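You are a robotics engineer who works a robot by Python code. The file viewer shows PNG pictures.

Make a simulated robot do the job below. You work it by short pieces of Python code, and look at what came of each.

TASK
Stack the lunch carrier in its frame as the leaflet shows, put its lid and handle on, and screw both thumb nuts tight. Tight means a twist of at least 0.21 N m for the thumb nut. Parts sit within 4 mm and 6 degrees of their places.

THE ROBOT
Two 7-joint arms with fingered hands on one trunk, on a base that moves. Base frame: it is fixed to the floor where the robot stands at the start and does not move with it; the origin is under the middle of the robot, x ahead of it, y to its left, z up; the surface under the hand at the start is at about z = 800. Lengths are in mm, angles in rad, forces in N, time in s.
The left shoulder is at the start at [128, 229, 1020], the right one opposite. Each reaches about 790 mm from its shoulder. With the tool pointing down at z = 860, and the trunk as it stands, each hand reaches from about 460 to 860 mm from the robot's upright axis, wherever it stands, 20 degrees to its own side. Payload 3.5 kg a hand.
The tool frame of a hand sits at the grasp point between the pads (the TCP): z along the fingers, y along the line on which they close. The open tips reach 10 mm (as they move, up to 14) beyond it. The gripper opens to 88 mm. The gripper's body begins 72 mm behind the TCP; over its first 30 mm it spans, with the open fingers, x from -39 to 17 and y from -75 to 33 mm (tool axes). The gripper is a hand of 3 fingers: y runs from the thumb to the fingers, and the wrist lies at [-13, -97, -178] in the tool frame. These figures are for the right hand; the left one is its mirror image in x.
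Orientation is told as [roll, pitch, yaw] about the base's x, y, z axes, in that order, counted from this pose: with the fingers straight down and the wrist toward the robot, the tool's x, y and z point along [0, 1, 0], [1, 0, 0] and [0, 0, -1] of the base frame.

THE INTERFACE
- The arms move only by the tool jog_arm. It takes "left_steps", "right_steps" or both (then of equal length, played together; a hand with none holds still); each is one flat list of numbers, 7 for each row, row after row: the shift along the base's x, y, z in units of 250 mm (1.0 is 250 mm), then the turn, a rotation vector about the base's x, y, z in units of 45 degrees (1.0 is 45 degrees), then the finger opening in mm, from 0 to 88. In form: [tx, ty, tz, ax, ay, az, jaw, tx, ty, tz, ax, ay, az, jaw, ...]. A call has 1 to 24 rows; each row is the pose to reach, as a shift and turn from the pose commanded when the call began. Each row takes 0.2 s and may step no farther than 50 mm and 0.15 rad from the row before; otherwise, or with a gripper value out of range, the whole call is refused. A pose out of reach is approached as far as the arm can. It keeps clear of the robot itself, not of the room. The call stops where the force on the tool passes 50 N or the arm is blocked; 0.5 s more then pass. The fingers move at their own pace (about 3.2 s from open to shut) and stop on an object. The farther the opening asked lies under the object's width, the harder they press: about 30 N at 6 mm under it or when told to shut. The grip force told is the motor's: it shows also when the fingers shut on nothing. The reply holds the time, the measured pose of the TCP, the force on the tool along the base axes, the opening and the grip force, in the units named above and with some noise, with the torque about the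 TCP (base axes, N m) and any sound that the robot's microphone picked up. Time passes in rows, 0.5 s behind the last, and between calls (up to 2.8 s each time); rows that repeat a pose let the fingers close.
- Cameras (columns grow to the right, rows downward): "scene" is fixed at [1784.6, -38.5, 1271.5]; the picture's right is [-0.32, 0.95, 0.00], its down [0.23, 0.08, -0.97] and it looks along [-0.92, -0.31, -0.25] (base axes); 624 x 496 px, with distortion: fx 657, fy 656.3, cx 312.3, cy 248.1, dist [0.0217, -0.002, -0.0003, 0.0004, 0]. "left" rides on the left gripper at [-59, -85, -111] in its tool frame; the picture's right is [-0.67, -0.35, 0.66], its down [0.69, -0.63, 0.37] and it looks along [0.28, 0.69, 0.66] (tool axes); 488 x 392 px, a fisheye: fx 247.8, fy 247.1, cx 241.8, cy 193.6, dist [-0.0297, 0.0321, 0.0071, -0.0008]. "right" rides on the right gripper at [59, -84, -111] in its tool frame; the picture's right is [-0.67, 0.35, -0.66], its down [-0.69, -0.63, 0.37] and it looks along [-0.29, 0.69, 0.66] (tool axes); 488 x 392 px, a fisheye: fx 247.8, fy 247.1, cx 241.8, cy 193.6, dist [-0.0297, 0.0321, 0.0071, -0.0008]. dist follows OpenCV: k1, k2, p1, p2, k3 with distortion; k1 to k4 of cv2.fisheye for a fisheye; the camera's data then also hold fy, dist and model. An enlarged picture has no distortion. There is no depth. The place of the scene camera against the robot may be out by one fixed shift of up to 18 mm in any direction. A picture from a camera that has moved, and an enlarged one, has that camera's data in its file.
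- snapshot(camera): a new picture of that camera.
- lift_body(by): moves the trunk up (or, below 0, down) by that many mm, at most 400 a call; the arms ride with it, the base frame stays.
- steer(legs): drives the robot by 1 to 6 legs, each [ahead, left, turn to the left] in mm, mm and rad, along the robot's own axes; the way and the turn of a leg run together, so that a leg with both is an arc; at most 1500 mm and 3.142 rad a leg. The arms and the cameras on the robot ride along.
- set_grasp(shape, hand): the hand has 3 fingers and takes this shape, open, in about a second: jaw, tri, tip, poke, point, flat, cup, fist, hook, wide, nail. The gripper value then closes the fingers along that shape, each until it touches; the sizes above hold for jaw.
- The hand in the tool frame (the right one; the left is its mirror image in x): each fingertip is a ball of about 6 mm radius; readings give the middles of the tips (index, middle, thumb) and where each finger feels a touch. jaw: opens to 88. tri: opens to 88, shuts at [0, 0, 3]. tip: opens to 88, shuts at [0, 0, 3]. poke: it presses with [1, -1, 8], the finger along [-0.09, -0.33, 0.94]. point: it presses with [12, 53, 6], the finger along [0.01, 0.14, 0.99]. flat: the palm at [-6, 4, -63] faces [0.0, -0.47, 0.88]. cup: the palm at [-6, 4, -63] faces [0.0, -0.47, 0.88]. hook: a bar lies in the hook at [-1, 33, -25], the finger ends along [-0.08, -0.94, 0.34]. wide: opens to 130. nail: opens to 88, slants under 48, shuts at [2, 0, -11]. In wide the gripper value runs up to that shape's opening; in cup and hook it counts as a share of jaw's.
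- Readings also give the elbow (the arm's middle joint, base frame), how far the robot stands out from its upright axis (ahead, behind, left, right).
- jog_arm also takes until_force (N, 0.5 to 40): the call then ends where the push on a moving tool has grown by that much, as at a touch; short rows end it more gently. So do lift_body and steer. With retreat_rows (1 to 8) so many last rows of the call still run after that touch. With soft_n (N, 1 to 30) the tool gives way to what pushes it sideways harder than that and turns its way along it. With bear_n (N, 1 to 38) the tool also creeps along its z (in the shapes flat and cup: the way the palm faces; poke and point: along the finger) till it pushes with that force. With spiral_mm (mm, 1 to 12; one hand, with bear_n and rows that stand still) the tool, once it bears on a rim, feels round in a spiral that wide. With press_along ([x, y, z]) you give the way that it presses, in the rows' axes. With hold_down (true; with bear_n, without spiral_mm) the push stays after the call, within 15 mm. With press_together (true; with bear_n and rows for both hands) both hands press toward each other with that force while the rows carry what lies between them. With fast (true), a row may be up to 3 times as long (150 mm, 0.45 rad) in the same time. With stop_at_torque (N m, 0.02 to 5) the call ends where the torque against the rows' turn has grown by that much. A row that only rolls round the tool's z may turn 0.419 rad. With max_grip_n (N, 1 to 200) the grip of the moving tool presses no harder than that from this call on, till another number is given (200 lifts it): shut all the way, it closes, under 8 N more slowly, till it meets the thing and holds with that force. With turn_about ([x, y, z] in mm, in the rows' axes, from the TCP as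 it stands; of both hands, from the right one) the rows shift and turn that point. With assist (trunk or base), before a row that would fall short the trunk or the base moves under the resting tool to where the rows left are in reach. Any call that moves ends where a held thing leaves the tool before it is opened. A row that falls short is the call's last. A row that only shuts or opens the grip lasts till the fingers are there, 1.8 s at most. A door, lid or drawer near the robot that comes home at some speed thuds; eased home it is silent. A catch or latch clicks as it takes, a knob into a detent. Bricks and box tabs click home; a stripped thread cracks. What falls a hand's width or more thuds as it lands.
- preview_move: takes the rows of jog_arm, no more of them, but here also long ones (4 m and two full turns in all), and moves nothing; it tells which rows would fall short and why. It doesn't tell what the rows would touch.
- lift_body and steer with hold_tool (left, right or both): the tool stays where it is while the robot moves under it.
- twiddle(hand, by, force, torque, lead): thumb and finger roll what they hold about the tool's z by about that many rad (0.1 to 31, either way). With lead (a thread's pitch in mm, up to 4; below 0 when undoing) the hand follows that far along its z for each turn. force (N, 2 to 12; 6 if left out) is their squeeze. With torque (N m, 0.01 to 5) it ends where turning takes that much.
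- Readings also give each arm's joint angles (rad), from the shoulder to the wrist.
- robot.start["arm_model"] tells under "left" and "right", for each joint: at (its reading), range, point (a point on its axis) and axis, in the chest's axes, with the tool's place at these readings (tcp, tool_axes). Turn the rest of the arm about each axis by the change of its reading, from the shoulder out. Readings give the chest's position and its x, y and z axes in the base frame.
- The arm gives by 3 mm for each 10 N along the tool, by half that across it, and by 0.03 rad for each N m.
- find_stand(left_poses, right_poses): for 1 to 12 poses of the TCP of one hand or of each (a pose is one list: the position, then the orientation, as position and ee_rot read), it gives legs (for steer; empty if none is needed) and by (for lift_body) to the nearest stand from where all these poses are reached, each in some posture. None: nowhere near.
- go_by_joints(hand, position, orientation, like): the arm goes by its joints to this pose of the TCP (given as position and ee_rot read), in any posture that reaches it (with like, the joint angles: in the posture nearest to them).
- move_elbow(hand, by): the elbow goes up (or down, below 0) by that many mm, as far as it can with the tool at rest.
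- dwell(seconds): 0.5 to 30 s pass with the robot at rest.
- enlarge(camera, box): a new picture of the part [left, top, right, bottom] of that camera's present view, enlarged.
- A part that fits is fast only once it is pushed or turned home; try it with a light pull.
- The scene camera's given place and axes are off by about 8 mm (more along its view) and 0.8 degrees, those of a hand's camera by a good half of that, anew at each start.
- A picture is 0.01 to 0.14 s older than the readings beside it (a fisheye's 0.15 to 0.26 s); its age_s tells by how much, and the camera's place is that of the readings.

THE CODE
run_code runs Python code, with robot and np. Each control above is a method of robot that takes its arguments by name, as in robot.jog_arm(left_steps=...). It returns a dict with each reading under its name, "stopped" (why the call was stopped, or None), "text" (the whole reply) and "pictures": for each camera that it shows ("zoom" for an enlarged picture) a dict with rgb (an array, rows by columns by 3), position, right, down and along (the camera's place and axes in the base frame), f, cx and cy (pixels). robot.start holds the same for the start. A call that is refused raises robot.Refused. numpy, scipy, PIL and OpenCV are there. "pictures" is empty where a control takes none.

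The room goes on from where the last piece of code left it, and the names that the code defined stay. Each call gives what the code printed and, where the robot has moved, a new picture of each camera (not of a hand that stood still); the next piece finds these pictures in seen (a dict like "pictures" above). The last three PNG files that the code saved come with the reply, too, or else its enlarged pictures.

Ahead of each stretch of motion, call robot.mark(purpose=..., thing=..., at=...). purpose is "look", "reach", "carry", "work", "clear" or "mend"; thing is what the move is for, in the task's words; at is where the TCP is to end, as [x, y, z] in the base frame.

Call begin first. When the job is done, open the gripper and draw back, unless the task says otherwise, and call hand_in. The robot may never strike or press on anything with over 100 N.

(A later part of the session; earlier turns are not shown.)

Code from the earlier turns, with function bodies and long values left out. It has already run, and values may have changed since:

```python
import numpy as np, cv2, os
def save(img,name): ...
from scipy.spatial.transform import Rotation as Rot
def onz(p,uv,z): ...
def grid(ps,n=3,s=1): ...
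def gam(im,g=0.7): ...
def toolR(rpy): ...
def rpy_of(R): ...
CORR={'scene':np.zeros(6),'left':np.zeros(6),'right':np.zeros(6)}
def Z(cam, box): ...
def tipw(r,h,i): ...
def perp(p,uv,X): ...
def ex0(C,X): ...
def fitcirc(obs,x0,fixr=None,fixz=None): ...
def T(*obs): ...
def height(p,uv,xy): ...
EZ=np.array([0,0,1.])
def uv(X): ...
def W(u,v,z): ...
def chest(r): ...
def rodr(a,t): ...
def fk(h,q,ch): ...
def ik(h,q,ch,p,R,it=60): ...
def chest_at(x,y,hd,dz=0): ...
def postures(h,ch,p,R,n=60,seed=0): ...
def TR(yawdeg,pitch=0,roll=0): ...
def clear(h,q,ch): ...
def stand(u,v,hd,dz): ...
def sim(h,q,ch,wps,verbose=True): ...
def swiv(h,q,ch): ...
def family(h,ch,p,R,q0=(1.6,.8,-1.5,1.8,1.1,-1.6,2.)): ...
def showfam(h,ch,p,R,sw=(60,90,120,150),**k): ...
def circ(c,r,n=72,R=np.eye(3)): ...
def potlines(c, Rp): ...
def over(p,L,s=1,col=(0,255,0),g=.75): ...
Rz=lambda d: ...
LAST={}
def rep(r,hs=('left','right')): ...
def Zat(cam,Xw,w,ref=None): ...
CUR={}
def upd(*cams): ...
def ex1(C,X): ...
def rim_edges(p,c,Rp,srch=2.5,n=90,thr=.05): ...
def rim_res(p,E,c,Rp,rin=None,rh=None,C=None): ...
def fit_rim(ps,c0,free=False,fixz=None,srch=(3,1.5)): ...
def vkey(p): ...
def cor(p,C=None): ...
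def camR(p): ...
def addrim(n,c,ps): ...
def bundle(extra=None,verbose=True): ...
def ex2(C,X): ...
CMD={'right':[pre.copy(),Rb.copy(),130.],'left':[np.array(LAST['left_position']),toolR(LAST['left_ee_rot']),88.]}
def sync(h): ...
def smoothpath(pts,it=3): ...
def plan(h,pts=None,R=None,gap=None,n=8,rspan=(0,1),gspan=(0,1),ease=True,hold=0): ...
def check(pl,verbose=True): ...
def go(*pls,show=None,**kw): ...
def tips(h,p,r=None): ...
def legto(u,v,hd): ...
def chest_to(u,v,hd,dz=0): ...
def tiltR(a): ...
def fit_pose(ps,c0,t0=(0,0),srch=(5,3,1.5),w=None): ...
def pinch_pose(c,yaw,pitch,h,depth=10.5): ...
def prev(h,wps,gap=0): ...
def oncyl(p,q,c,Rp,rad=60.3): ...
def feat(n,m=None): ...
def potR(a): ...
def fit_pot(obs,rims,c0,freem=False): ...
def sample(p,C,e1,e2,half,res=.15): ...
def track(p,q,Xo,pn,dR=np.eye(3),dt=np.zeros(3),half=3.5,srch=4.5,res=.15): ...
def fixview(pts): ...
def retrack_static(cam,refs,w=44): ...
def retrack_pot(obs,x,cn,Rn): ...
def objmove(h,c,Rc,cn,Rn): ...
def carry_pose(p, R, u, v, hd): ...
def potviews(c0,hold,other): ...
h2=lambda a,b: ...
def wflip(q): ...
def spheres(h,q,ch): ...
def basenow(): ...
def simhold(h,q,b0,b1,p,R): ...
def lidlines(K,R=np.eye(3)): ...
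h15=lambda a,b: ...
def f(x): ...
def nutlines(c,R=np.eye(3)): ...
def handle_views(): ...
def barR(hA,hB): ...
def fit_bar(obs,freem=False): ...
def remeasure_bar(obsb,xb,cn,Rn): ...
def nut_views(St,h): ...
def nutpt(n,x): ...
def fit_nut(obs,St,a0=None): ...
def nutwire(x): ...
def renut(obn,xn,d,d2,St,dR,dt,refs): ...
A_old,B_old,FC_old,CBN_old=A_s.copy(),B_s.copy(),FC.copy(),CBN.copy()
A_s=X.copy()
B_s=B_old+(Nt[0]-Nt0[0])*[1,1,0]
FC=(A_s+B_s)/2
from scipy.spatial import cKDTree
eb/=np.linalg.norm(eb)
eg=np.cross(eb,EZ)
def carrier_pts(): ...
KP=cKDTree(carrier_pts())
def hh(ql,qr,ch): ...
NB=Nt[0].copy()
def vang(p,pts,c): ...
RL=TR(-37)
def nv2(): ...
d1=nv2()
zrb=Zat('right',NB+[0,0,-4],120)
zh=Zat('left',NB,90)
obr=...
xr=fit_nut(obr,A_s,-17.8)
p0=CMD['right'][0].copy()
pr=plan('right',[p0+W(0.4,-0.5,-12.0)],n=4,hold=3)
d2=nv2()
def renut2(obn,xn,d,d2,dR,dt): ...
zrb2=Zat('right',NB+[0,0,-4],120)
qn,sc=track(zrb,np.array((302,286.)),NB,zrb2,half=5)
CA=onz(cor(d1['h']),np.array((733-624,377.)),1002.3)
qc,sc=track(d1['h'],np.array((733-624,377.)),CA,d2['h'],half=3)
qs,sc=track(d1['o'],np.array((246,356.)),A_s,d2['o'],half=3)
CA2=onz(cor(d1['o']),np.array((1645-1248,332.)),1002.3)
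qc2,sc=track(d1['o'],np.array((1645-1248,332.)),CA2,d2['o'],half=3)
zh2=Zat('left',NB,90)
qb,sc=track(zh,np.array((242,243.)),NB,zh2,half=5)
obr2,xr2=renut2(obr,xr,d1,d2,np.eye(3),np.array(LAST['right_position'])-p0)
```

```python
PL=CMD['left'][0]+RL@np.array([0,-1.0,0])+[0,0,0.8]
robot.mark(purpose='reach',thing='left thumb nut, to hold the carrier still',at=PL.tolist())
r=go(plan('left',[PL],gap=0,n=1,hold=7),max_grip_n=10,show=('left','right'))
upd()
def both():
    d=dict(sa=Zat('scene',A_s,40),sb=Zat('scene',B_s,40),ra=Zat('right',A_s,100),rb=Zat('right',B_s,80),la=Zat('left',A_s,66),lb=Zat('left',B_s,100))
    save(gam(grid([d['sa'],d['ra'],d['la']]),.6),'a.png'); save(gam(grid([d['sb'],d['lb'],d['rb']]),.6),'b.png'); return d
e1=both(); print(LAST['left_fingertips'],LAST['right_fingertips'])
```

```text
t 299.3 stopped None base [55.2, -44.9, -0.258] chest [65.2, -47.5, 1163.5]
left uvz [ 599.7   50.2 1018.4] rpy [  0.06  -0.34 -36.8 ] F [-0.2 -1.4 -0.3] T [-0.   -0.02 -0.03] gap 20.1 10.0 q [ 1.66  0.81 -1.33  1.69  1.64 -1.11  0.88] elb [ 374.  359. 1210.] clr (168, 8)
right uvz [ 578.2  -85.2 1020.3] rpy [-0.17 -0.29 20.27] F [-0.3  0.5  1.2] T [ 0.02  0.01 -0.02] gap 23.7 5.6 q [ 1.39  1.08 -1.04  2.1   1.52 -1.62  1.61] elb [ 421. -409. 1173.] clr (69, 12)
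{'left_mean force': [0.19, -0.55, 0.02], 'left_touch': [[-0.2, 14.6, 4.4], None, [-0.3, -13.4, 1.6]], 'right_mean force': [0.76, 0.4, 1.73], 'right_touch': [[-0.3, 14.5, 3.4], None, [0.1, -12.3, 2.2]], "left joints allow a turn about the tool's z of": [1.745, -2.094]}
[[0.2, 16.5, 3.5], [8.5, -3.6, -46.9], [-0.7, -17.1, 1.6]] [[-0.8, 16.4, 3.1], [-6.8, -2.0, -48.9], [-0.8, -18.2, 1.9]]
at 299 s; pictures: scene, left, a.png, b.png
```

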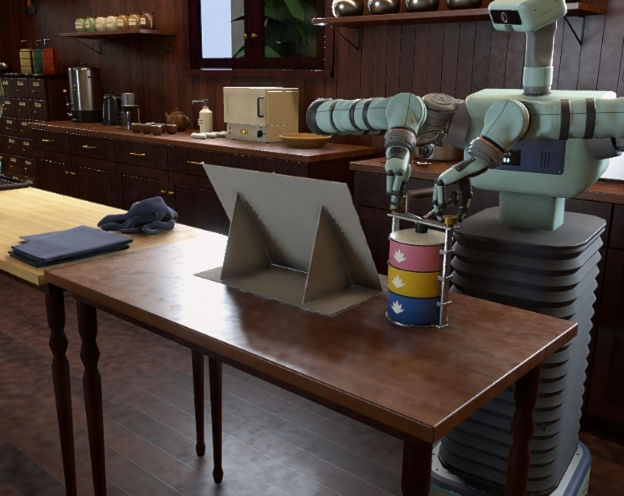

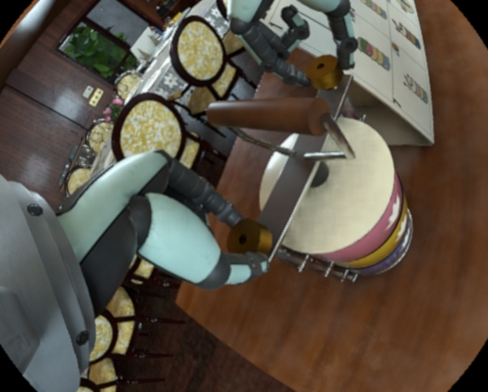

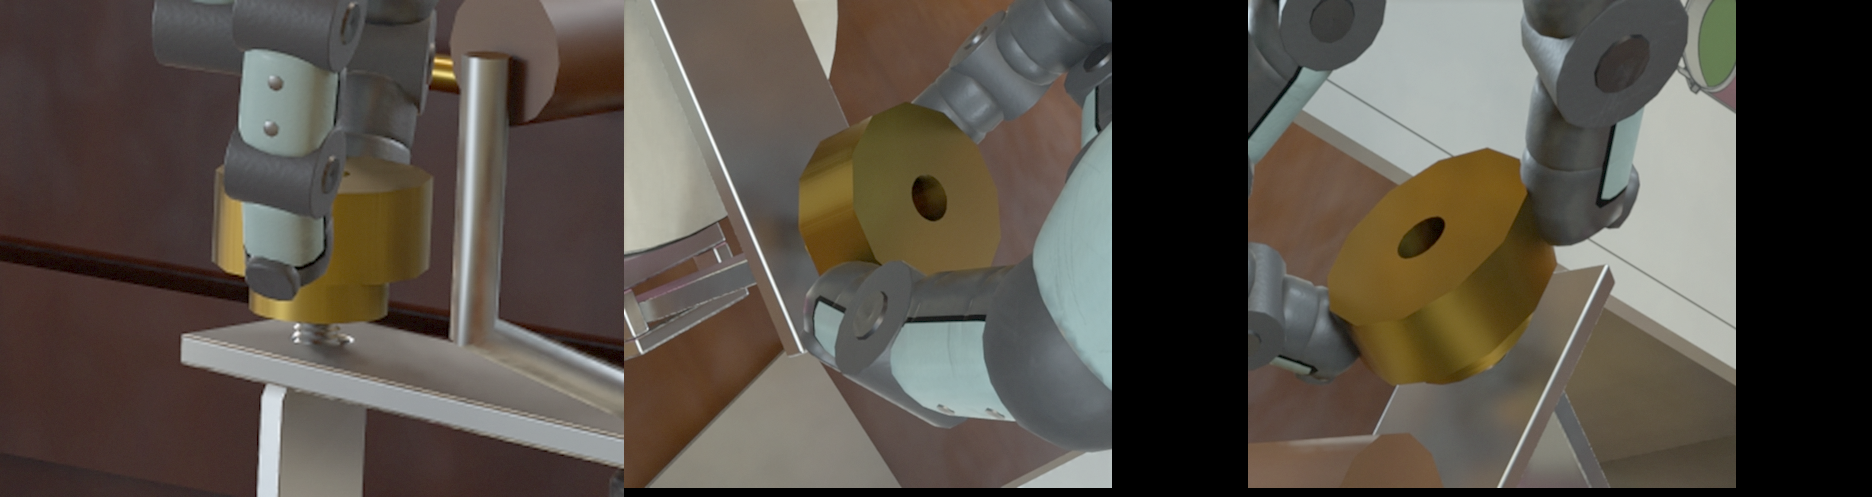

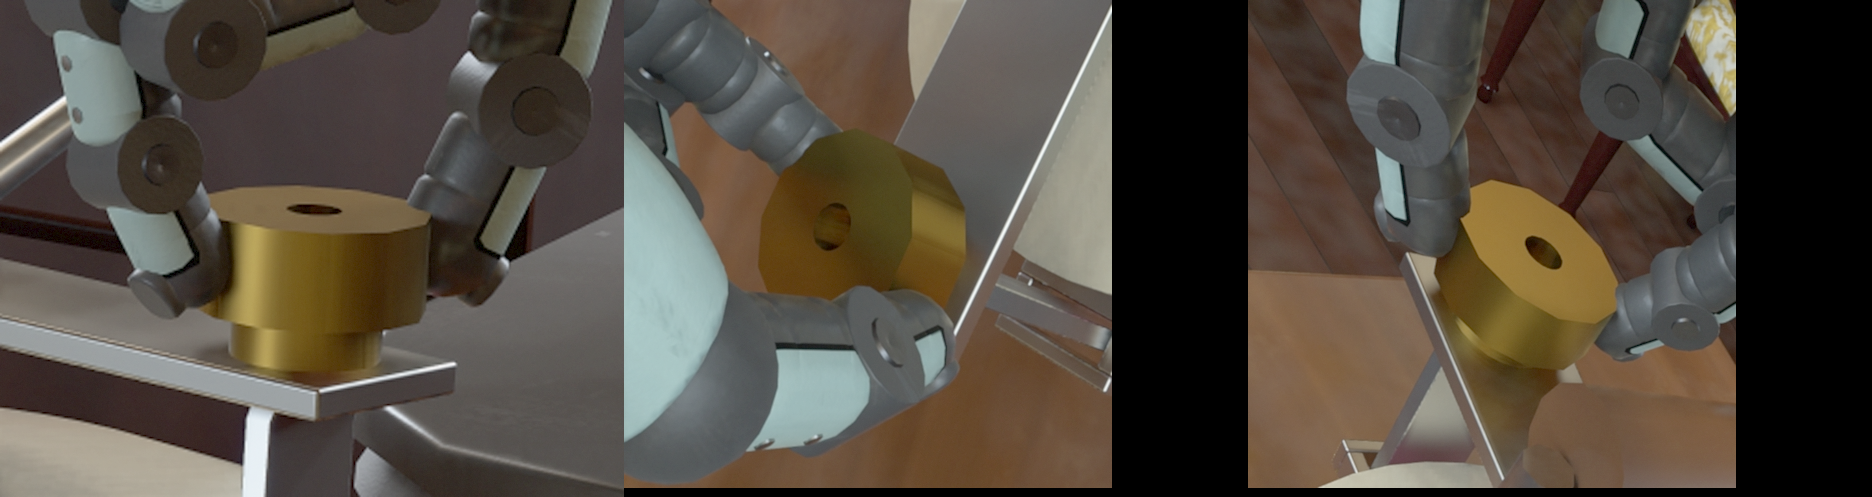

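```python
robot.mark(purpose='work',thing='thumb nut on the right stud',at=(CMD['right'][0]+[0,0,-3]).tolist())
r=robot.twiddle(hand='right',by=12.6,lead=1.0,force=6,torque=0.28)
rep(r); sync('right')
upd(); e2=both(); print(LAST['left_fingertips'],LAST['right_fingertips'])
```

```text
t 339.2 stopped None base [55.2, -44.9, -0.258] chest [65.2, -47.6, 1163.5]
left uvz [ 599.7   50.2 1018.5] rpy [  0.06  -0.23 -36.8 ] F [ 0.3  0.2 -0.1] T [-0.02  0.04 -0.01] gap 19.5 9.8 q [ 1.66  0.81 -1.33  1.69  1.64 -1.11  0.88] elb [ 374.  359. 1210.] clr (168, 8)
right uvz [ 578.2  -85.4 1016.9] rpy [-0.17 -0.29 20.27] F [-0.3 -0.3  0.3] T [ 0.01  0.02 -0.02] gap 28.4 0.2 q [ 1.38  1.08 -1.04  2.1   1.51 -1.62  1.61] elb [ 418. -406. 1174.] clr (68, 9)
{'left_touch': [[0.6, 14.1, 2.8], None, [-0.3, -12.3, 1.8]], 'fingers rolled': 12.654, 'strokes': 20}
[[-1.0, 17.0, 3.3], [8.0, -1.9, -49.3], [0.0, -16.6, 3.5]] [[5.7, 21.0, 4.4], [-7.6, -2.1, -43.1], [-5.0, -21.1, 2.5]]
at 339 s; pictures: scene, right, a.png, b.png
```

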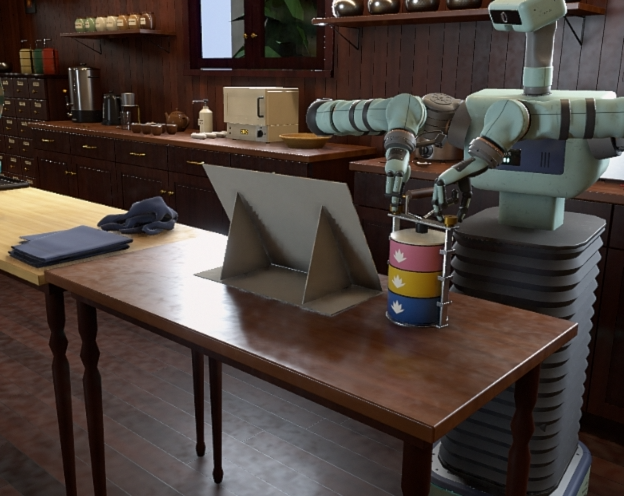

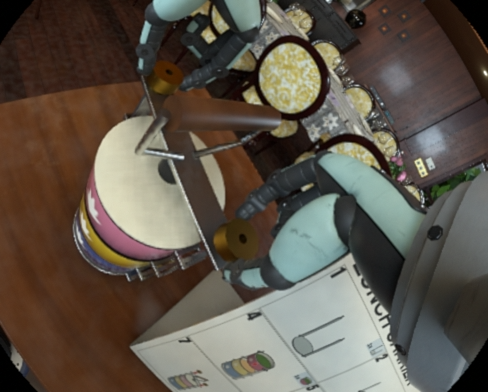

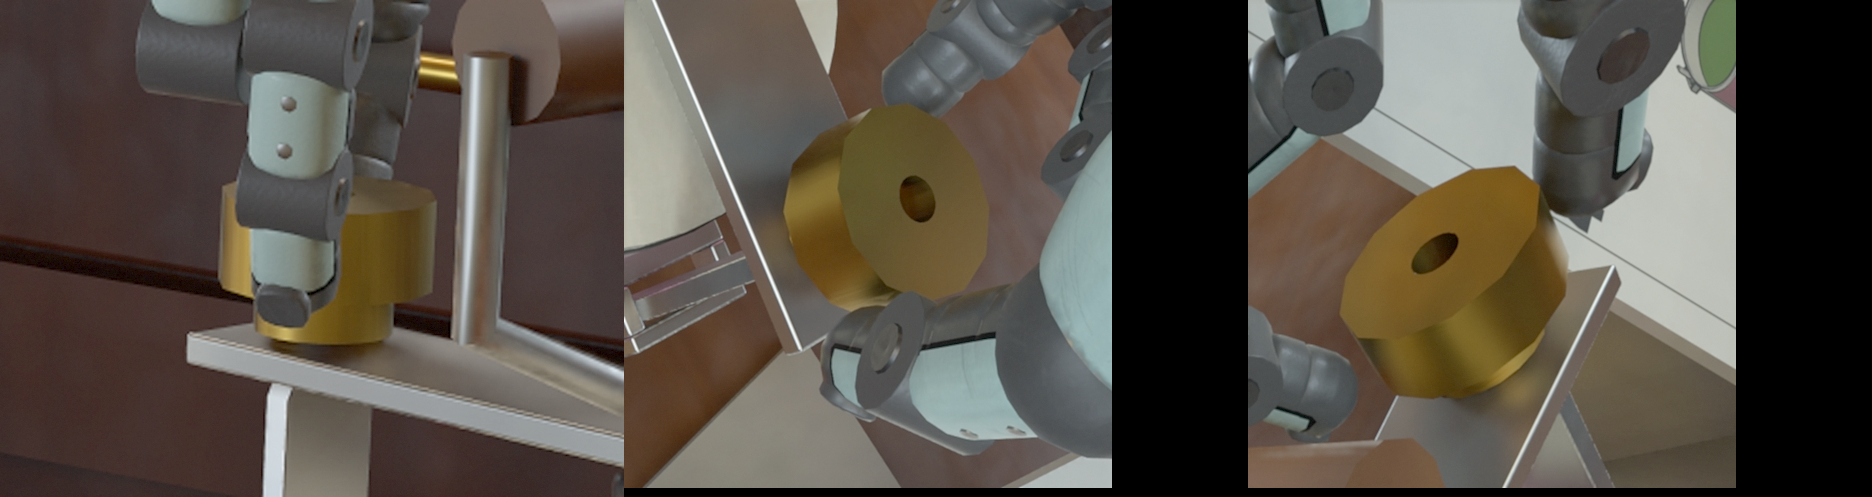

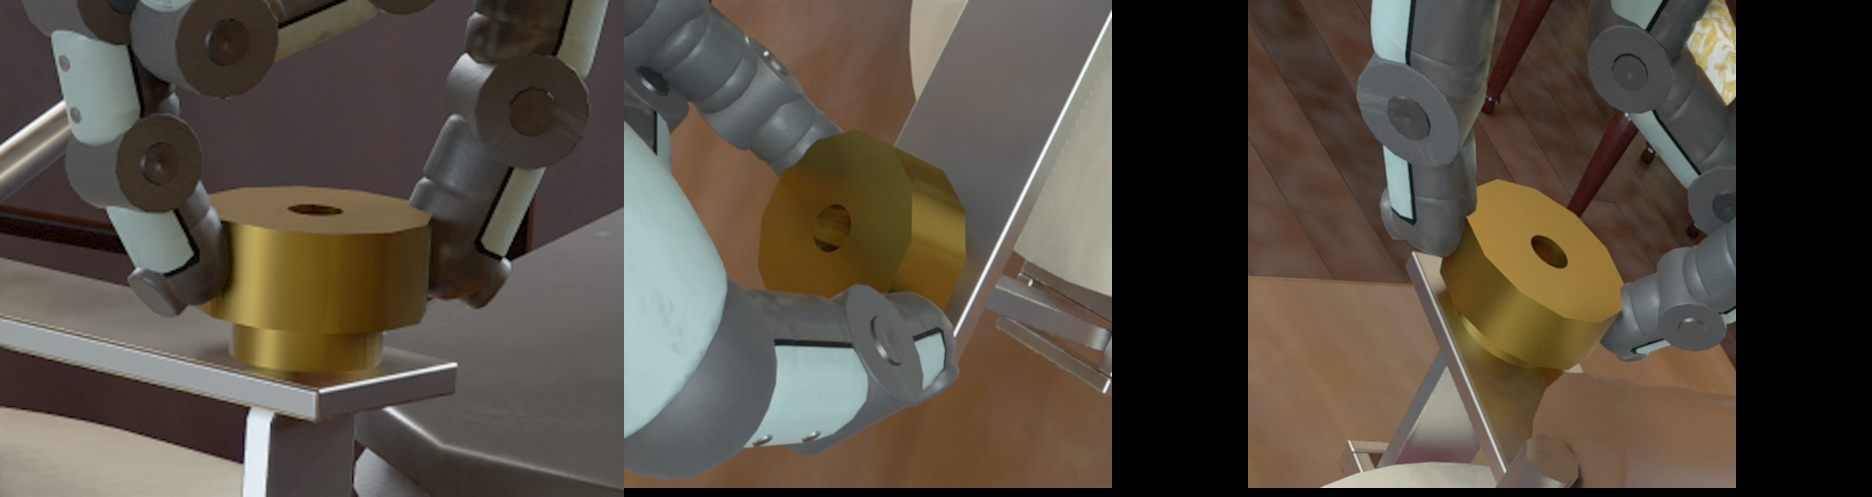

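```python
def intool(h,p,q,z):
    X=onz(cor(p),np.array(q,float),z); Rc=camR(p)
    # tool frame from the picture's own camera pose
    sx=1 if h=='right' else -1
    Rt=toolR(LAST[h+'_ee_rot']); camt=np.array([sx*59,-84.5,-111.])
    return (Rt.T@(X-np.array(p['position']))+camt).round(1)
def raw(p):
    return p
for k in list(CORR):
    if k not in('scene','left','right'): CORR.pop(k)
print('held free',intool('right',d1['h'],(341,183),1042+4.2))
print('on stud',intool('right',e1['ra'],(305,198),1024.5))
print('now',intool('right',e2['ra'],(293,199),1021.7))
print('left',intool('left',e2['lb'],(832-624,228),1020.2))
for e,qs in((e1,[(305,198),(1421-1248,237)]),(e2,[(293,199),(1434-1248,253)])):
    X,er=T((e['ra'],qs[0]),(e['la'],qs[1])); print(uv(X),er)
```

```text
held free [-0.5 -1.2 -4. ]
on stud [-0.4 -0.5 -5. ]
now [ 0.2 -0.9 -4.2]
left [-0.7 -1.6 -2.1]
[ 579.778  -84.755 1023.661] [0.6, 0.6]
[ 579.476  -84.751 1020.961] [1.0, 1.0]
at 339 s; pictures: none, as the robot has not moved
```

```python
CMD['right'][2]=28.5
r=go(plan('right',[CMD['right'][0]+[0,0,0.8]],n=1),max_grip_n=200)
r=robot.twiddle(hand='right',by=9,lead=0.3,force=8,torque=0.28)
rep(r); sync('right'); print(r['text'][-400:])
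upd(); e3=both(); print(LAST['left_fingertips'],LAST['right_fingertips'])
```

```text
t 339.7 stopped None base [55.2, -44.9, -0.258] chest [65.2, -47.6, 1163.5]
right uvz [ 578.2  -85.4 1016.9] rpy [-0.17 -0.29 20.27] F [ 0.2 -0.  -0.2] T [0.01 0.   0.04] gap 27.1 0.1 q [ 1.38  1.08 -1.04  2.1   1.51 -1.62  1.61] elb [ 418. -406. 1174.] clr (68, 9)
{'left_touch': [[-0.5, 14.2, 2.8], None, [0.3, -12.8, 3.4]], "right joints allow a turn about the tool's z of": [1.745, -2.094]}
t 420.2 stopped it turns too hard, or the strokes slip, at about 0.00 N m base [55.2, -44.9, -0.258] chest [64.0, -49.2, 1163.5]
left uvz [ 600.2   50.  1016.4] rpy [  0.06  -0.23 -36.8 ] F [-0.3 -2.8  0. ] T [-0.05  0.01 -0.03] gap 20.7 9.6 q [ 1.66  0.81 -1.33  1.7   1.64 -1.11  0.88] elb [ 374.  359. 1210.] clr (165, 8)
right uvz [ 579.   -86.7 1016.7] rpy [-0.23 -0.17 40.09] F [-0.3 -1.2  1.1] T [ 0.02 -0.01  0.02] gap 43.4 0.1 q [ 1.31  1.13 -0.98  2.04  1.58 -1.37  1.07] elb [ 408. -428. 1162.] clr (74, 6)
{'left_touch': [[0.2, 13.1, 2.8], None, [-0.2, -14.3, 2.9]], 'fingers rolled': 8.779, 'strokes': 15}
8]
right_elbow: [214.7, -551.2, 1162.4]
trunk travel left (down, up): [-240.0, 214.0]
robot x, y, heading: [55.2, -44.9, -0.258]
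stands out: [576.0, 264.0, 401.0, 510.0]
chest position: [64.0, -49.2, 1163.5]
chest axes: [[0.9582, -0.2565, -0.1266], [0.2587, 0.9659, 0.0011], [0.122, -0.0338, 0.992]]
fingers rolled: 8.779
strokes: 15
stopped: it turns too hard, or the strokes slip, at about 0.00 N m
[[-1.0, 17.0, 3.3], [8.0, -1.9, -49.3], [0.9, -18.4, 2.6]] [[-0.2, 27.8, 3.3], [-7.6, -3.1, -39.8], [-1.1, -28.8, 3.4]]
at 420 s; pictures: scene, right, a.png, b.png
```

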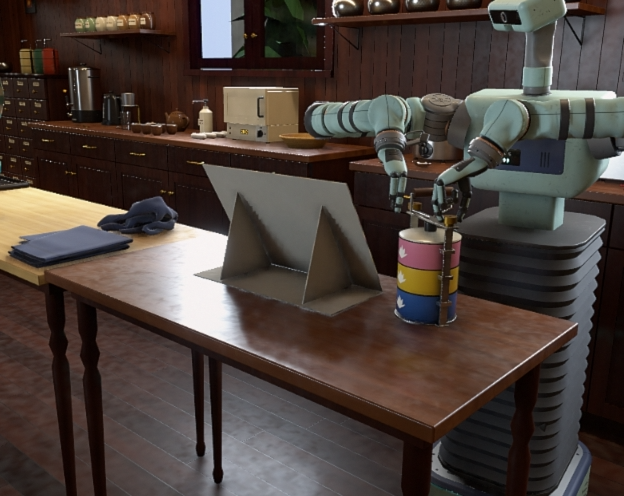

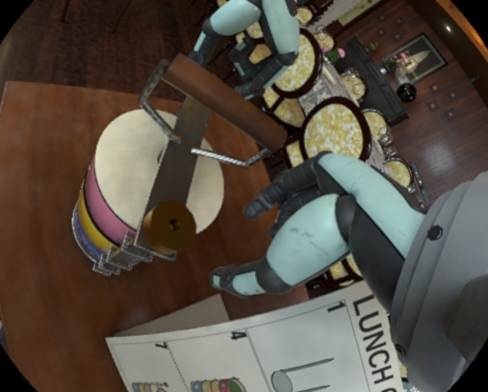

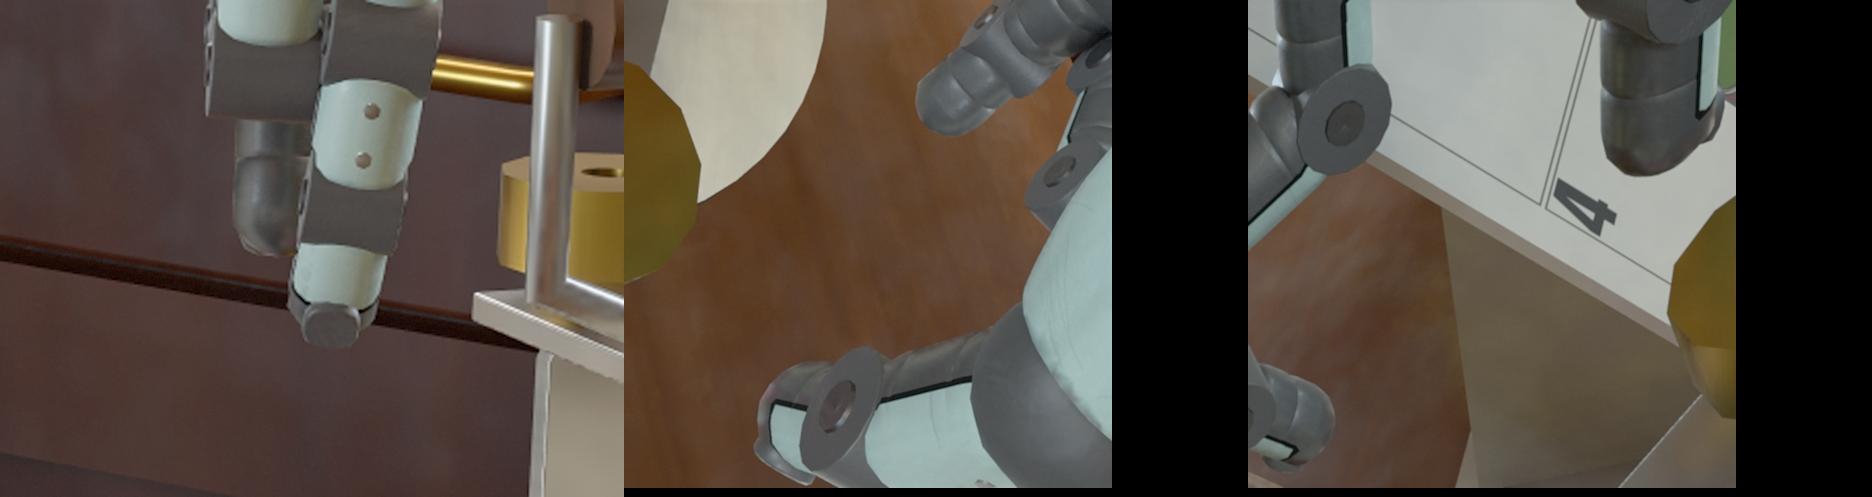

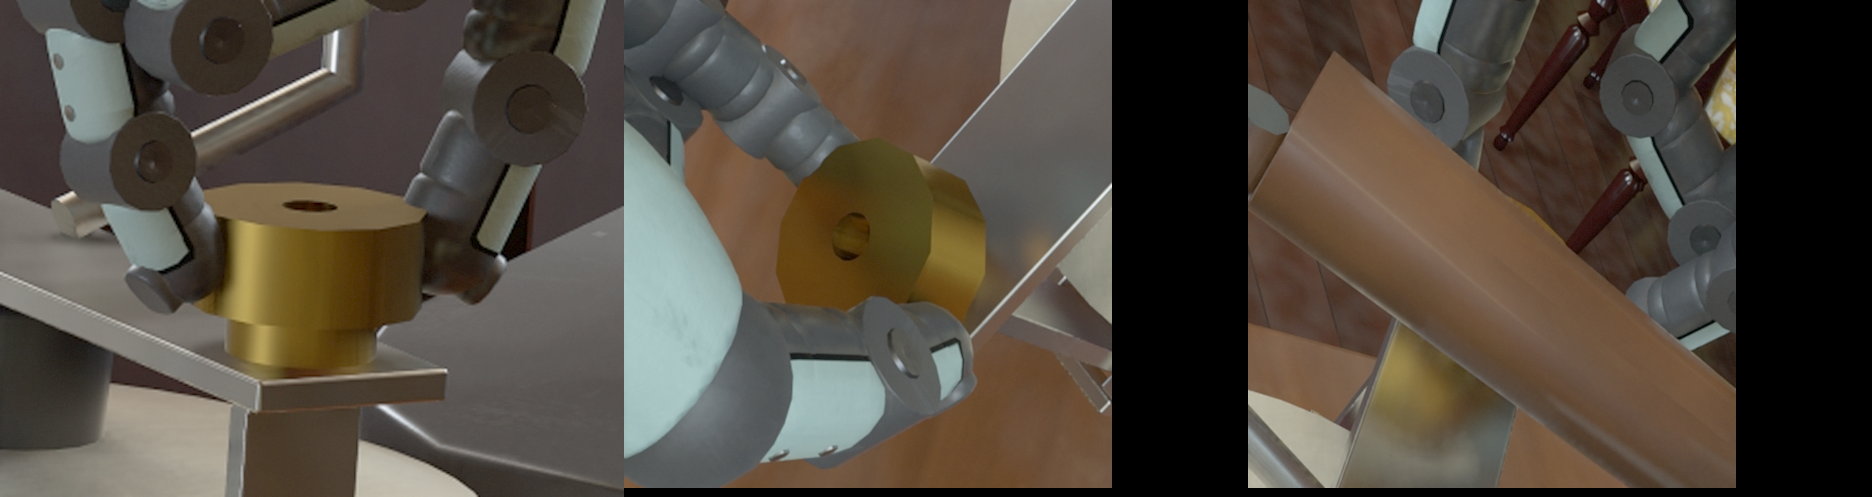

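```python
g=onz(cor(CUR['right']),np.array((175,225.)),1020.2); print(uv(g))
f1=dict(sa=Zat('scene',g-[0,0,6],40),ra=Zat('right',g-[0,0,4],100),la=Zat('left',g-[0,0,6],66))
save(gam(grid([f1['sa'],f1['ra'],f1['la']]),.6),'a.png')
zs=Zat('scene',(g+B_s)/2+[0,0,-90],190)
save(gam(grid([zs,CUR['left']]),.6),'b.png')
print(r['text'])
```

```text
[ 534.936  -71.46  1020.2  ]
time_s: 420.2
left_position: [574.2, -181.8, 1016.4]
left_ee_rot: [0.001, -0.004, -1.032]
left_ft_force: [-1.4, -2.5, 0.0]
left_ft_torque: [-0.04, 0.03, -0.03]
left_finger_gap: 20.7
left_grasp_force: 9.6
left_shape: tip
left_fingertips: [[-1.0, 17.0, 3.3], [8.0, -1.9, -49.3], [0.9, -18.4, 2.6]]
left_touch: [[0.2, 13.1, 2.8], -, [-0.2, -14.3, 2.9]]
left_joint angles: [1.662, 0.806, -1.332, 1.695, 1.635, -1.108, 0.881]
left_elbow: [482.4, 189.7, 1210.5]
right_position: [502.6, -300.2, 1016.7]
right_ee_rot: [-0.004, -0.003, 0.31]
right_ft_force: [-0.7, -1.0, 1.1]
right_ft_torque: [0.01, -0.02, 0.02]
right_finger_gap: 43.4
right_grasp_force: 0.1
right_shape: tip
right_fingertips: [[-0.2, 27.8, 3.3], [-7.6, -3.1, -39.8], [-1.1, -28.8, 3.4]]
right_joint angles: [1.312, 1.126, -0.981, 2.044, 1.58, -1.367, 1.068]
right_elbow: [214.7, -551.2, 1162.4]
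trunk travel left (down, up): [-240.0, 214.0]
robot x, y, heading: [55.2, -44.9, -0.258]
stands out: [576.0, 264.0, 401.0, 510.0]
chest position: [64.0, -49.2, 1163.5]
chest axes: [[0.9582, -0.2565, -0.1266], [0.2587, 0.9659, 0.0011], [0.122, -0.0338, 0.992]]
fingers rolled: 8.779
strokes: 15
stopped: it turns too hard, or the strokes slip, at about 0.00 N m
at 420 s; pictures: a.png, b.png
```

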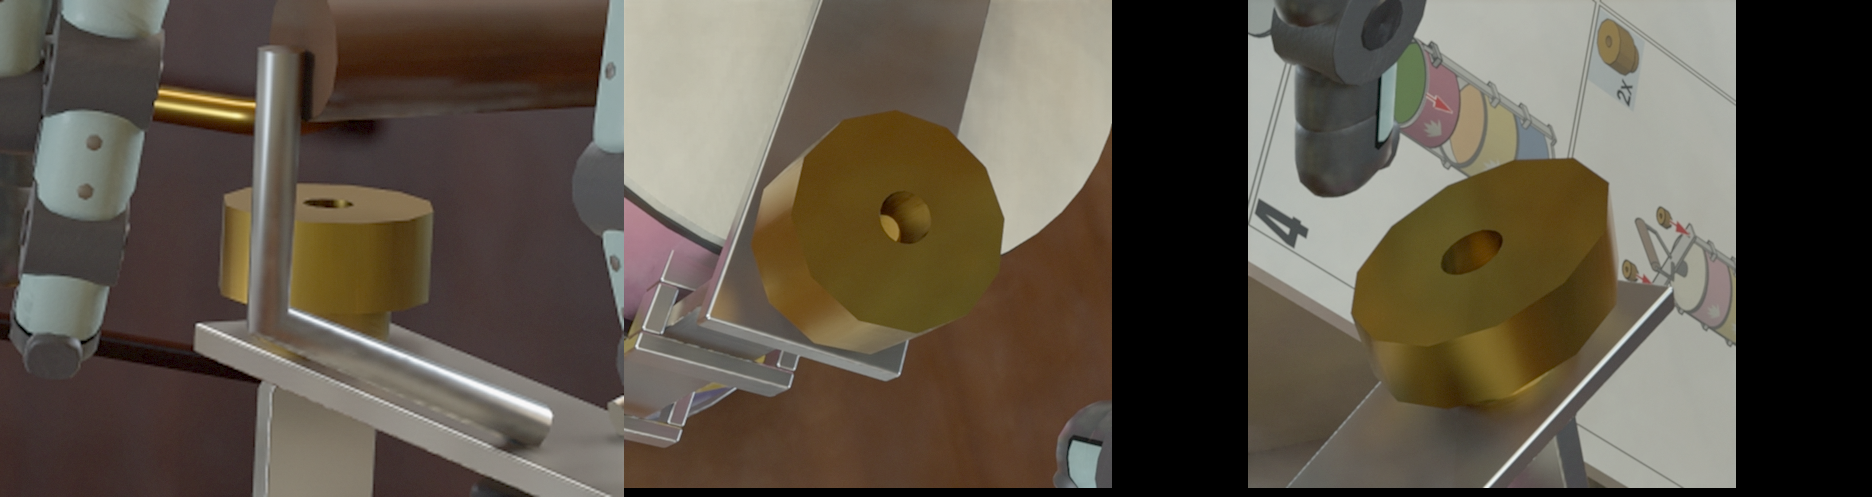

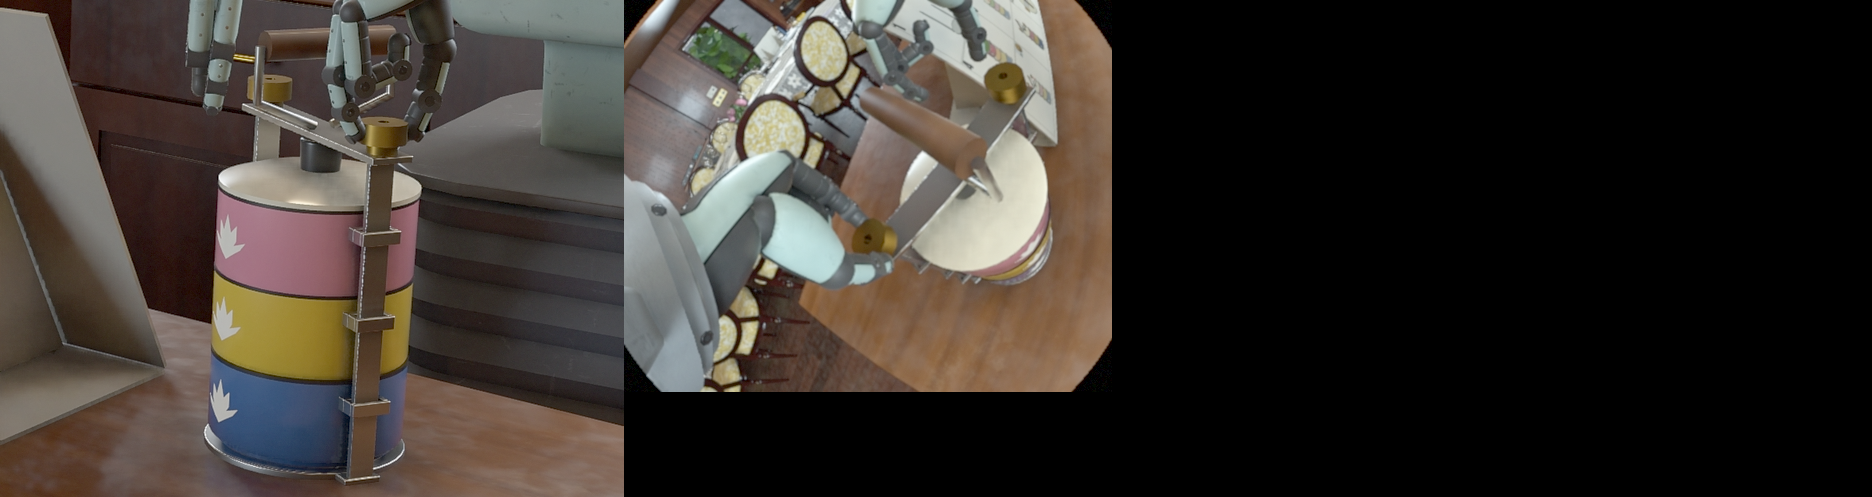

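```python
NA,er=T((f1['sa'],(328,203)),(f1['ra'],(905-624,217)),(f1['la'],(1472-1248,252))); print(uv(NA),er)
print('scene-only height',height(cor(f1['sa']),np.array((328,203.)),NA[:2]) if True else '')
NB,er=T((e3['sb'],(310,205)),(e3['lb'],(851-624,236))); print(uv(NB),er)
cA=onz(cor(f1['ra']),np.array((905-624,217.)),1020.0); print(uv(cA))
vang(f1['ra'],[(x-624,y) for x,y in[(895,110),(948,126),(987,165),(1004,220),(995,277),(962,318),(911,333),(807,160),(843,121)]],cA)
def setframe(NA,NB):
    global A_s,B_s,FC,eb,eg,KP
    A_s=NA*[1,1,0]+[0,0,1014.4]; B_s=NB*[1,1,0]+[0,0,1014.6]; FC=(A_s+B_s)/2
    eb=(B_s-A_s)*[1,1,0]; L=np.linalg.norm(eb); eb/=L; eg=np.cross(eb,EZ); KP=cKDTree(carrier_pts())
    e=uv(eg); print('A',uv(A_s).round(1),'B',uv(B_s).round(1),'span %.1f heading %.1f moved %.1f'%(L,np.degrees(np.arctan2(e[1],e[0])),np.linalg.norm((FC-FC_old)[:2])))
setframe(NA,NB)
sync('right'); CMD['right'][2]=44
RR=TR(5); PA=cA*[1,1,0]+[0,0,1017.7]-RR@np.array([-1.3,-0.8,0])
pr=plan('right',[W(556,-101,1019),W(537,-93,1019),PA],R=RR,gap=72,n=9,hold=2,rspan=(0,.75))
check(pr)
for row in pr['rows']:
    p=CMD['right'][0]+row[:3]*250; R=Rot.from_rotvec(row[3:6]*np.pi/4).as_matrix()@CMD['right'][1]
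    n=R.T@(NA-p); print(n.round(),row[6].round(),'thumb gap',round(np.hypot(n[0],n[1]+29)-20,1),'index',round(np.hypot(n[0],n[1]-28)-20,1))
```

```text
[ 533.112  -70.333 1019.682] [0.7, 1.9, 1.6]
scene-only height [ 466.394 -267.505 1010.769]
[ 598.172   49.539 1019.977] [1.1, 1.1]
[ 534.822  -71.272 1020.   ]
[(np.float64(81.5), np.float64(13.9)), (np.float64(50.9), np.float64(14.3)), (np.float64(21.6), np.float64(14.4)), (np.float64(-9.6), np.float64(14.0)), (np.float64(-42.2), np.float64(13.9)), (np.float64(-72.1), np.float64(14.1)), (np.float64(-101.0), np.float64(14.0)), (np.float64(141.6), np.float64(13.4)), (np.float64(111.7), np.float64(13.8))] corner mod 30: [np.float64(21.5), np.float64(20.9), np.float64(21.6), np.float64(20.4), np.float64(17.8), np.float64(17.9), np.float64(19.0), np.float64(21.6), np.float64(21.7)]
A [ 533.1  -70.3 1014.4] B [ 598.2   49.5 1014.6] span 136.4 heading -28.5 moved 35.1
right step 9.3 0.114 clear [65  7] err 0.000 [ 1.54  1.01 -1.21  2.21  1.61 -1.89  2.19] | every row is in reach
[ 41. -23.  -3.] 45.0 thumb gap 21.3 index 45.4
[ 39. -20.  -2.] 48.0 thumb gap 19.7 index 41.2
[ 36. -15.  -2.] 52.0 thumb gap 18.9 index 35.8
[33. -9. -1.] 56.0 thumb gap 18.4 index 29.9
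[27. -5. -1.] 60.0 thumb gap 16.4 index 22.9
[19. -3. -1.] 64.0 thumb gap 12.2 index 16.4
[10. -2. -1.] 68.0 thumb gap 8.4 index 11.8
[ 3. -2. -2.] 71.0 thumb gap 6.8 index 10.5
[-0. -2. -2.] 72.0 thumb gap 6.6 index 10.4
[-0. -2. -2.] 72.0 thumb gap 6.6 index 10.4
[-0. -2. -2.] 72.0 thumb gap 6.6 index 10.4
at 420 s; pictures: scene
```

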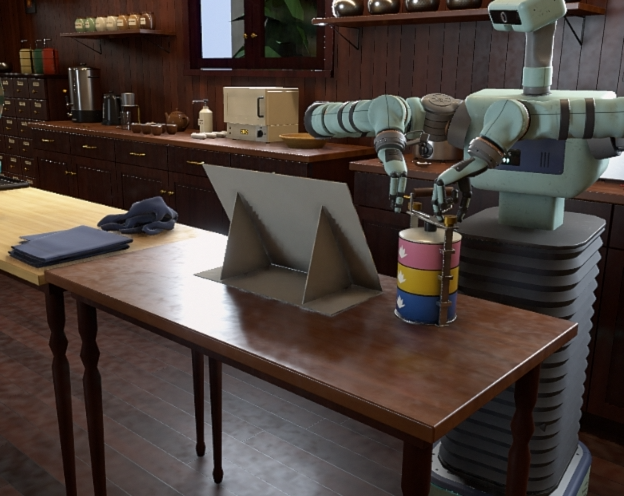

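```python
robot.mark(purpose='mend',thing='right thumb nut, to swing the carrier back',at=PA.tolist())
r=go(plan('right',[W(541,-97,1019)],R=TR(8),gap=70,n=7))
r=rep(robot.set_grasp(shape='tri',hand='right'),['right']); print(LAST['right_fingertips'])
CMD['right'][2]=42
r=go(plan('right',[PA],R=RR,gap=42,n=5,hold=4),show=('left','right'))
upd()
def both():
    d=dict(sa=Zat('scene',A_s,40),sb=Zat('scene',B_s,40),ra=Zat('right',A_s,110),rb=Zat('right',B_s,80),la=Zat('left',A_s,76),lb=Zat('left',B_s,110))
    save(gam(grid([d['sa'],d['ra'],d['la']]),.6),'a.png'); save(gam(grid([d['sb'],d['lb'],d['rb']]),.6),'b.png')
    print('tips',LAST['left_fingertips'],LAST['right_fingertips']); return d
e4=both()
```

```text
t 422.1 stopped None base [55.2, -44.9, -0.258] chest [64.0, -49.0, 1163.5]
right uvz [ 540.7  -96.9 1018.5] rpy [-0.06  0.17  8.18] F [0.8 0.7 0.1] T [-0.01 -0.03  0.02] gap 72.0 0.1 q [ 1.49  1.11 -1.16  2.25  1.58 -1.8   2.04] elb [ 419. -408. 1196.] clr (74, 18)
{'left_touch': [[-0.7, 13.3, 3.0], None, [-0.6, -14.2, 2.5]], "right joints allow a turn about the tool's z of": [0.698, -2.443]}
t 423.0 stopped None base [55.2, -44.9, -0.258] chest [63.9, -49.0, 1163.5]
right uvz [ 540.7  -97.5 1018. ] rpy [0.06 0.17 8.18] F [ 0.   0.8 -0.2] T [-0.02  0.02  0.03] gap 80.3 0.1 q [ 1.49  1.11 -1.16  2.25  1.58 -1.8   2.04] elb [ 419. -408. 1196.] clr (74, 17)
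{'left_touch': [[-0.1, 13.5, 2.9], None, [-0.5, -13.6, 2.8]]}
[[6.8, 50.4, 2.4], [-7.9, 46.2, 4.5], [-0.3, -50.8, 0.9]]
t 425.0 stopped None base [55.2, -44.9, -0.258] chest [64.0, -48.9, 1163.5]
left uvz [ 600.2   50.1 1016.4] rpy [  0.06  -0.23 -36.8 ] F [ 0.4 -2.9  0.1] T [-0.    0.01 -0.03] gap 20.7 9.7 q [ 1.66  0.81 -1.33  1.7   1.64 -1.11  0.88] elb [ 374.  359. 1210.] clr (166, 9)
right uvz [ 534.2  -68.3 1017.3] rpy [0.06 0.52 5.43] F [ 1.  -0.3  0.2] T [ 0.01 -0.01  0.  ] gap 42.0 0.0 q [ 1.56  1.01 -1.22  2.22  1.62 -1.88  2.19] elb [ 435. -379. 1202.] clr (95, 8)
{'left_mean force': [-1.37, -2.23, -0.28], 'left_touch': [[-0.5, 13.1, 3.4], None, [-0.2, -14.7, 2.5]], 'right_mean force': [-0.04, -0.09, 0.38], "right joints allow a turn about the tool's z of": [1.571, -2.443]}
tips [[-1.0, 17.0, 3.3], [8.0, -1.9, -49.3], [0.9, -18.4, 2.6]] [[7.4, 27.0, 2.6], [-7.9, 27.4, 3.5], [0.3, -26.6, 1.9]]
at 425 s; pictures: scene, right, a.png, b.png
```

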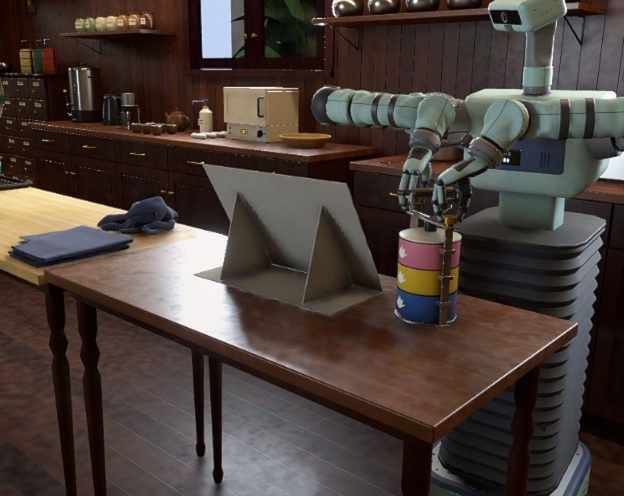

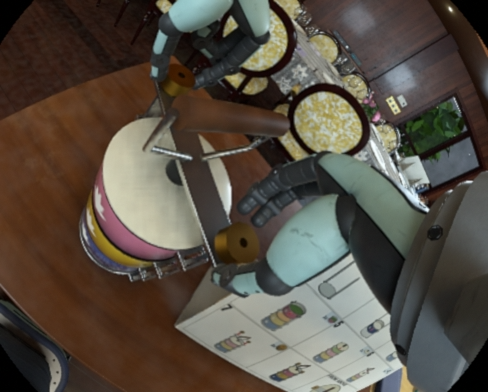

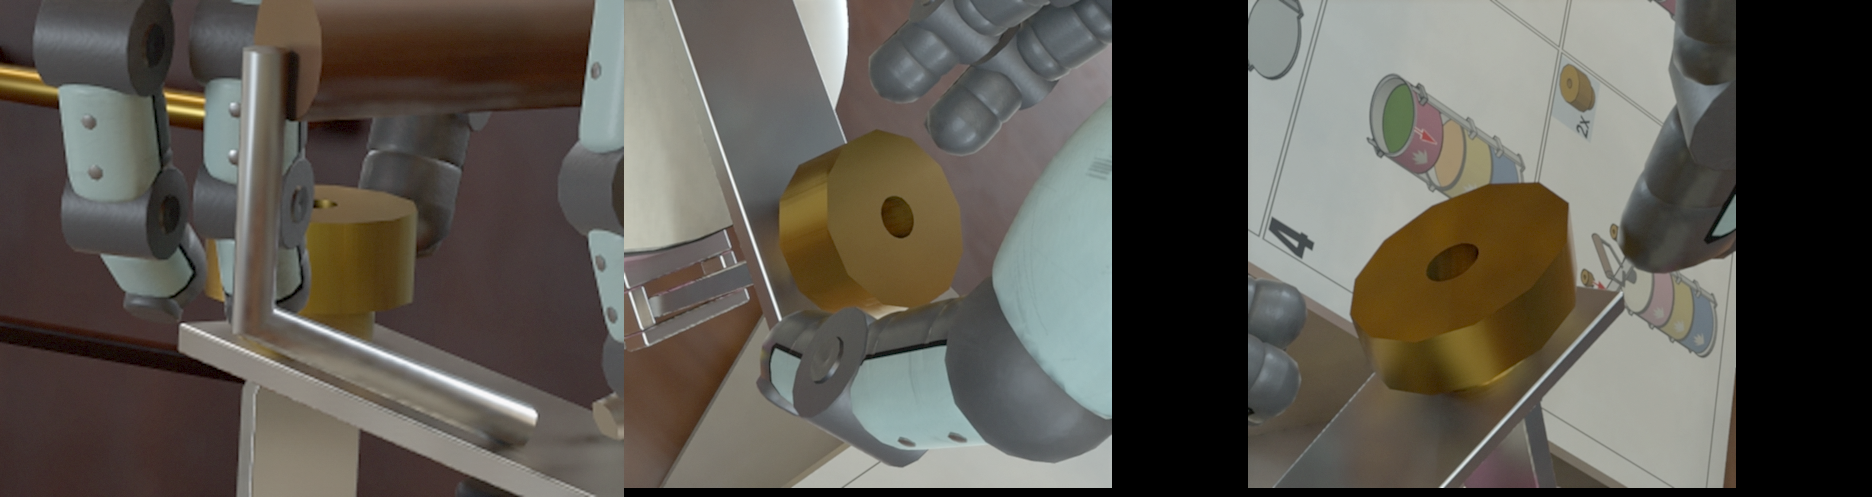

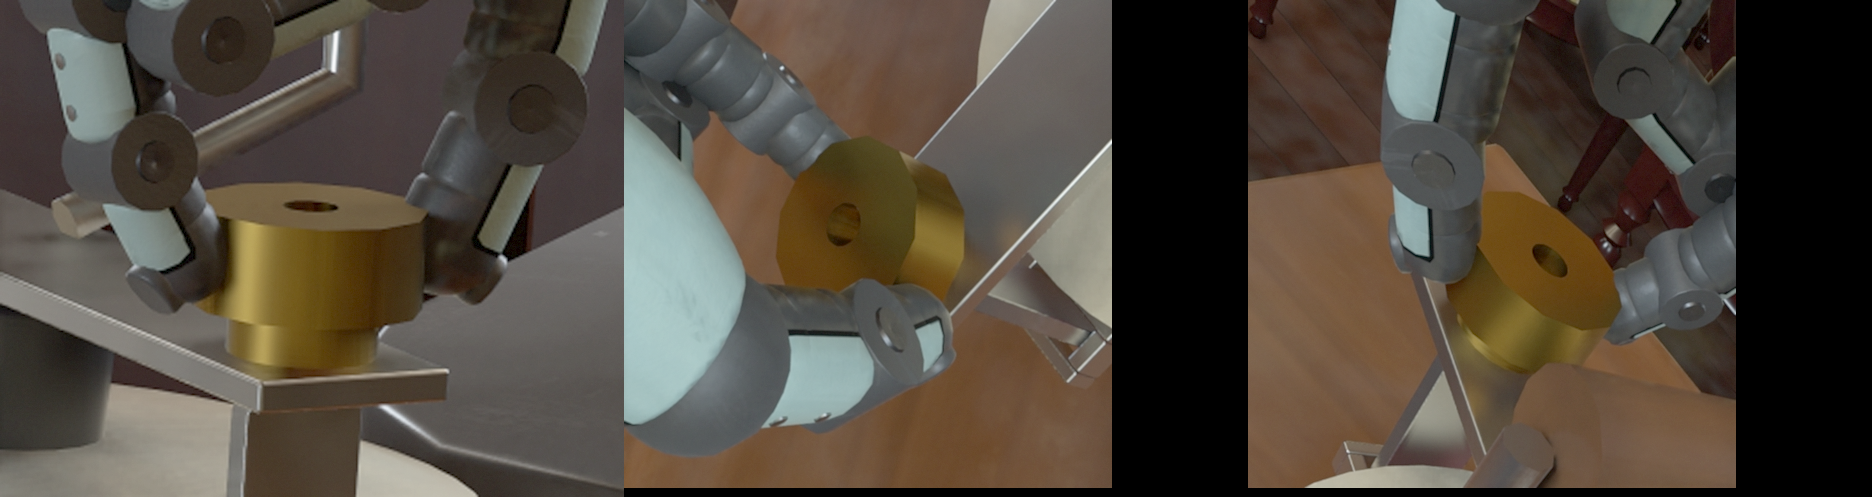

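```python
n=intool('right',e4['ra'],(898-624,217),1020.0); print(n)
sync('right'); RR=CMD['right'][1]
PA=CMD['right'][0]+RR@np.array([n[0]+0.3,n[1]+1.3,0]); print(uv(PA))
r=go(plan('right',[PA],gap=0,n=1,hold=7),max_grip_n=14,show=('left','right'))
upd(); e5=both()
```

```text
[-1.7 -2.3 -3.8]
[ 533.367  -69.838 1017.308]
t 427.1 stopped None base [55.2, -44.9, -0.258] chest [64.1, -48.9, 1163.5]
left uvz [ 600.2   50.1 1016.4] rpy [  0.06  -0.23 -36.8 ] F [ 0.3 -3.1 -0.3] T [-0.01 -0.01 -0.01] gap 20.7 10.2 q [ 1.66  0.81 -1.33  1.7   1.64 -1.11  0.88] elb [ 374.  359. 1210.] clr (166, 9)
right uvz [ 533.7  -70.4 1017.9] rpy [0.06 0.52 5.43] F [ 0.6 -0.2 -0.1] T [0.02 0.01 0.02] gap 22.8 11.1 q [ 1.56  1.01 -1.22  2.22  1.62 -1.88  2.19] elb [ 434. -379. 1202.] clr (95, 8)
{'left_mean force': [-1.41, -2.34, 0.07], 'left_touch': [[-0.1, 13.6, 4.1], None, [0.1, -13.8, 3.1]], 'right_mean force': [0.25, -0.02, 0.14], 'right_touch': [[5.0, 12.3, 3.5], [-6.0, 11.1, 2.5], [0.7, -13.4, 2.4]], "right joints allow a turn about the tool's z of": [1.571, -2.443]}
tips [[-1.0, 17.0, 3.3], [8.0, -1.9, -49.3], [0.9, -18.4, 2.6]] [[6.4, 15.3, 3.4], [-7.5, 15.2, 3.7], [-0.2, -18.4, 1.9]]
at 427 s; pictures: scene, right, a.png, b.png
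```

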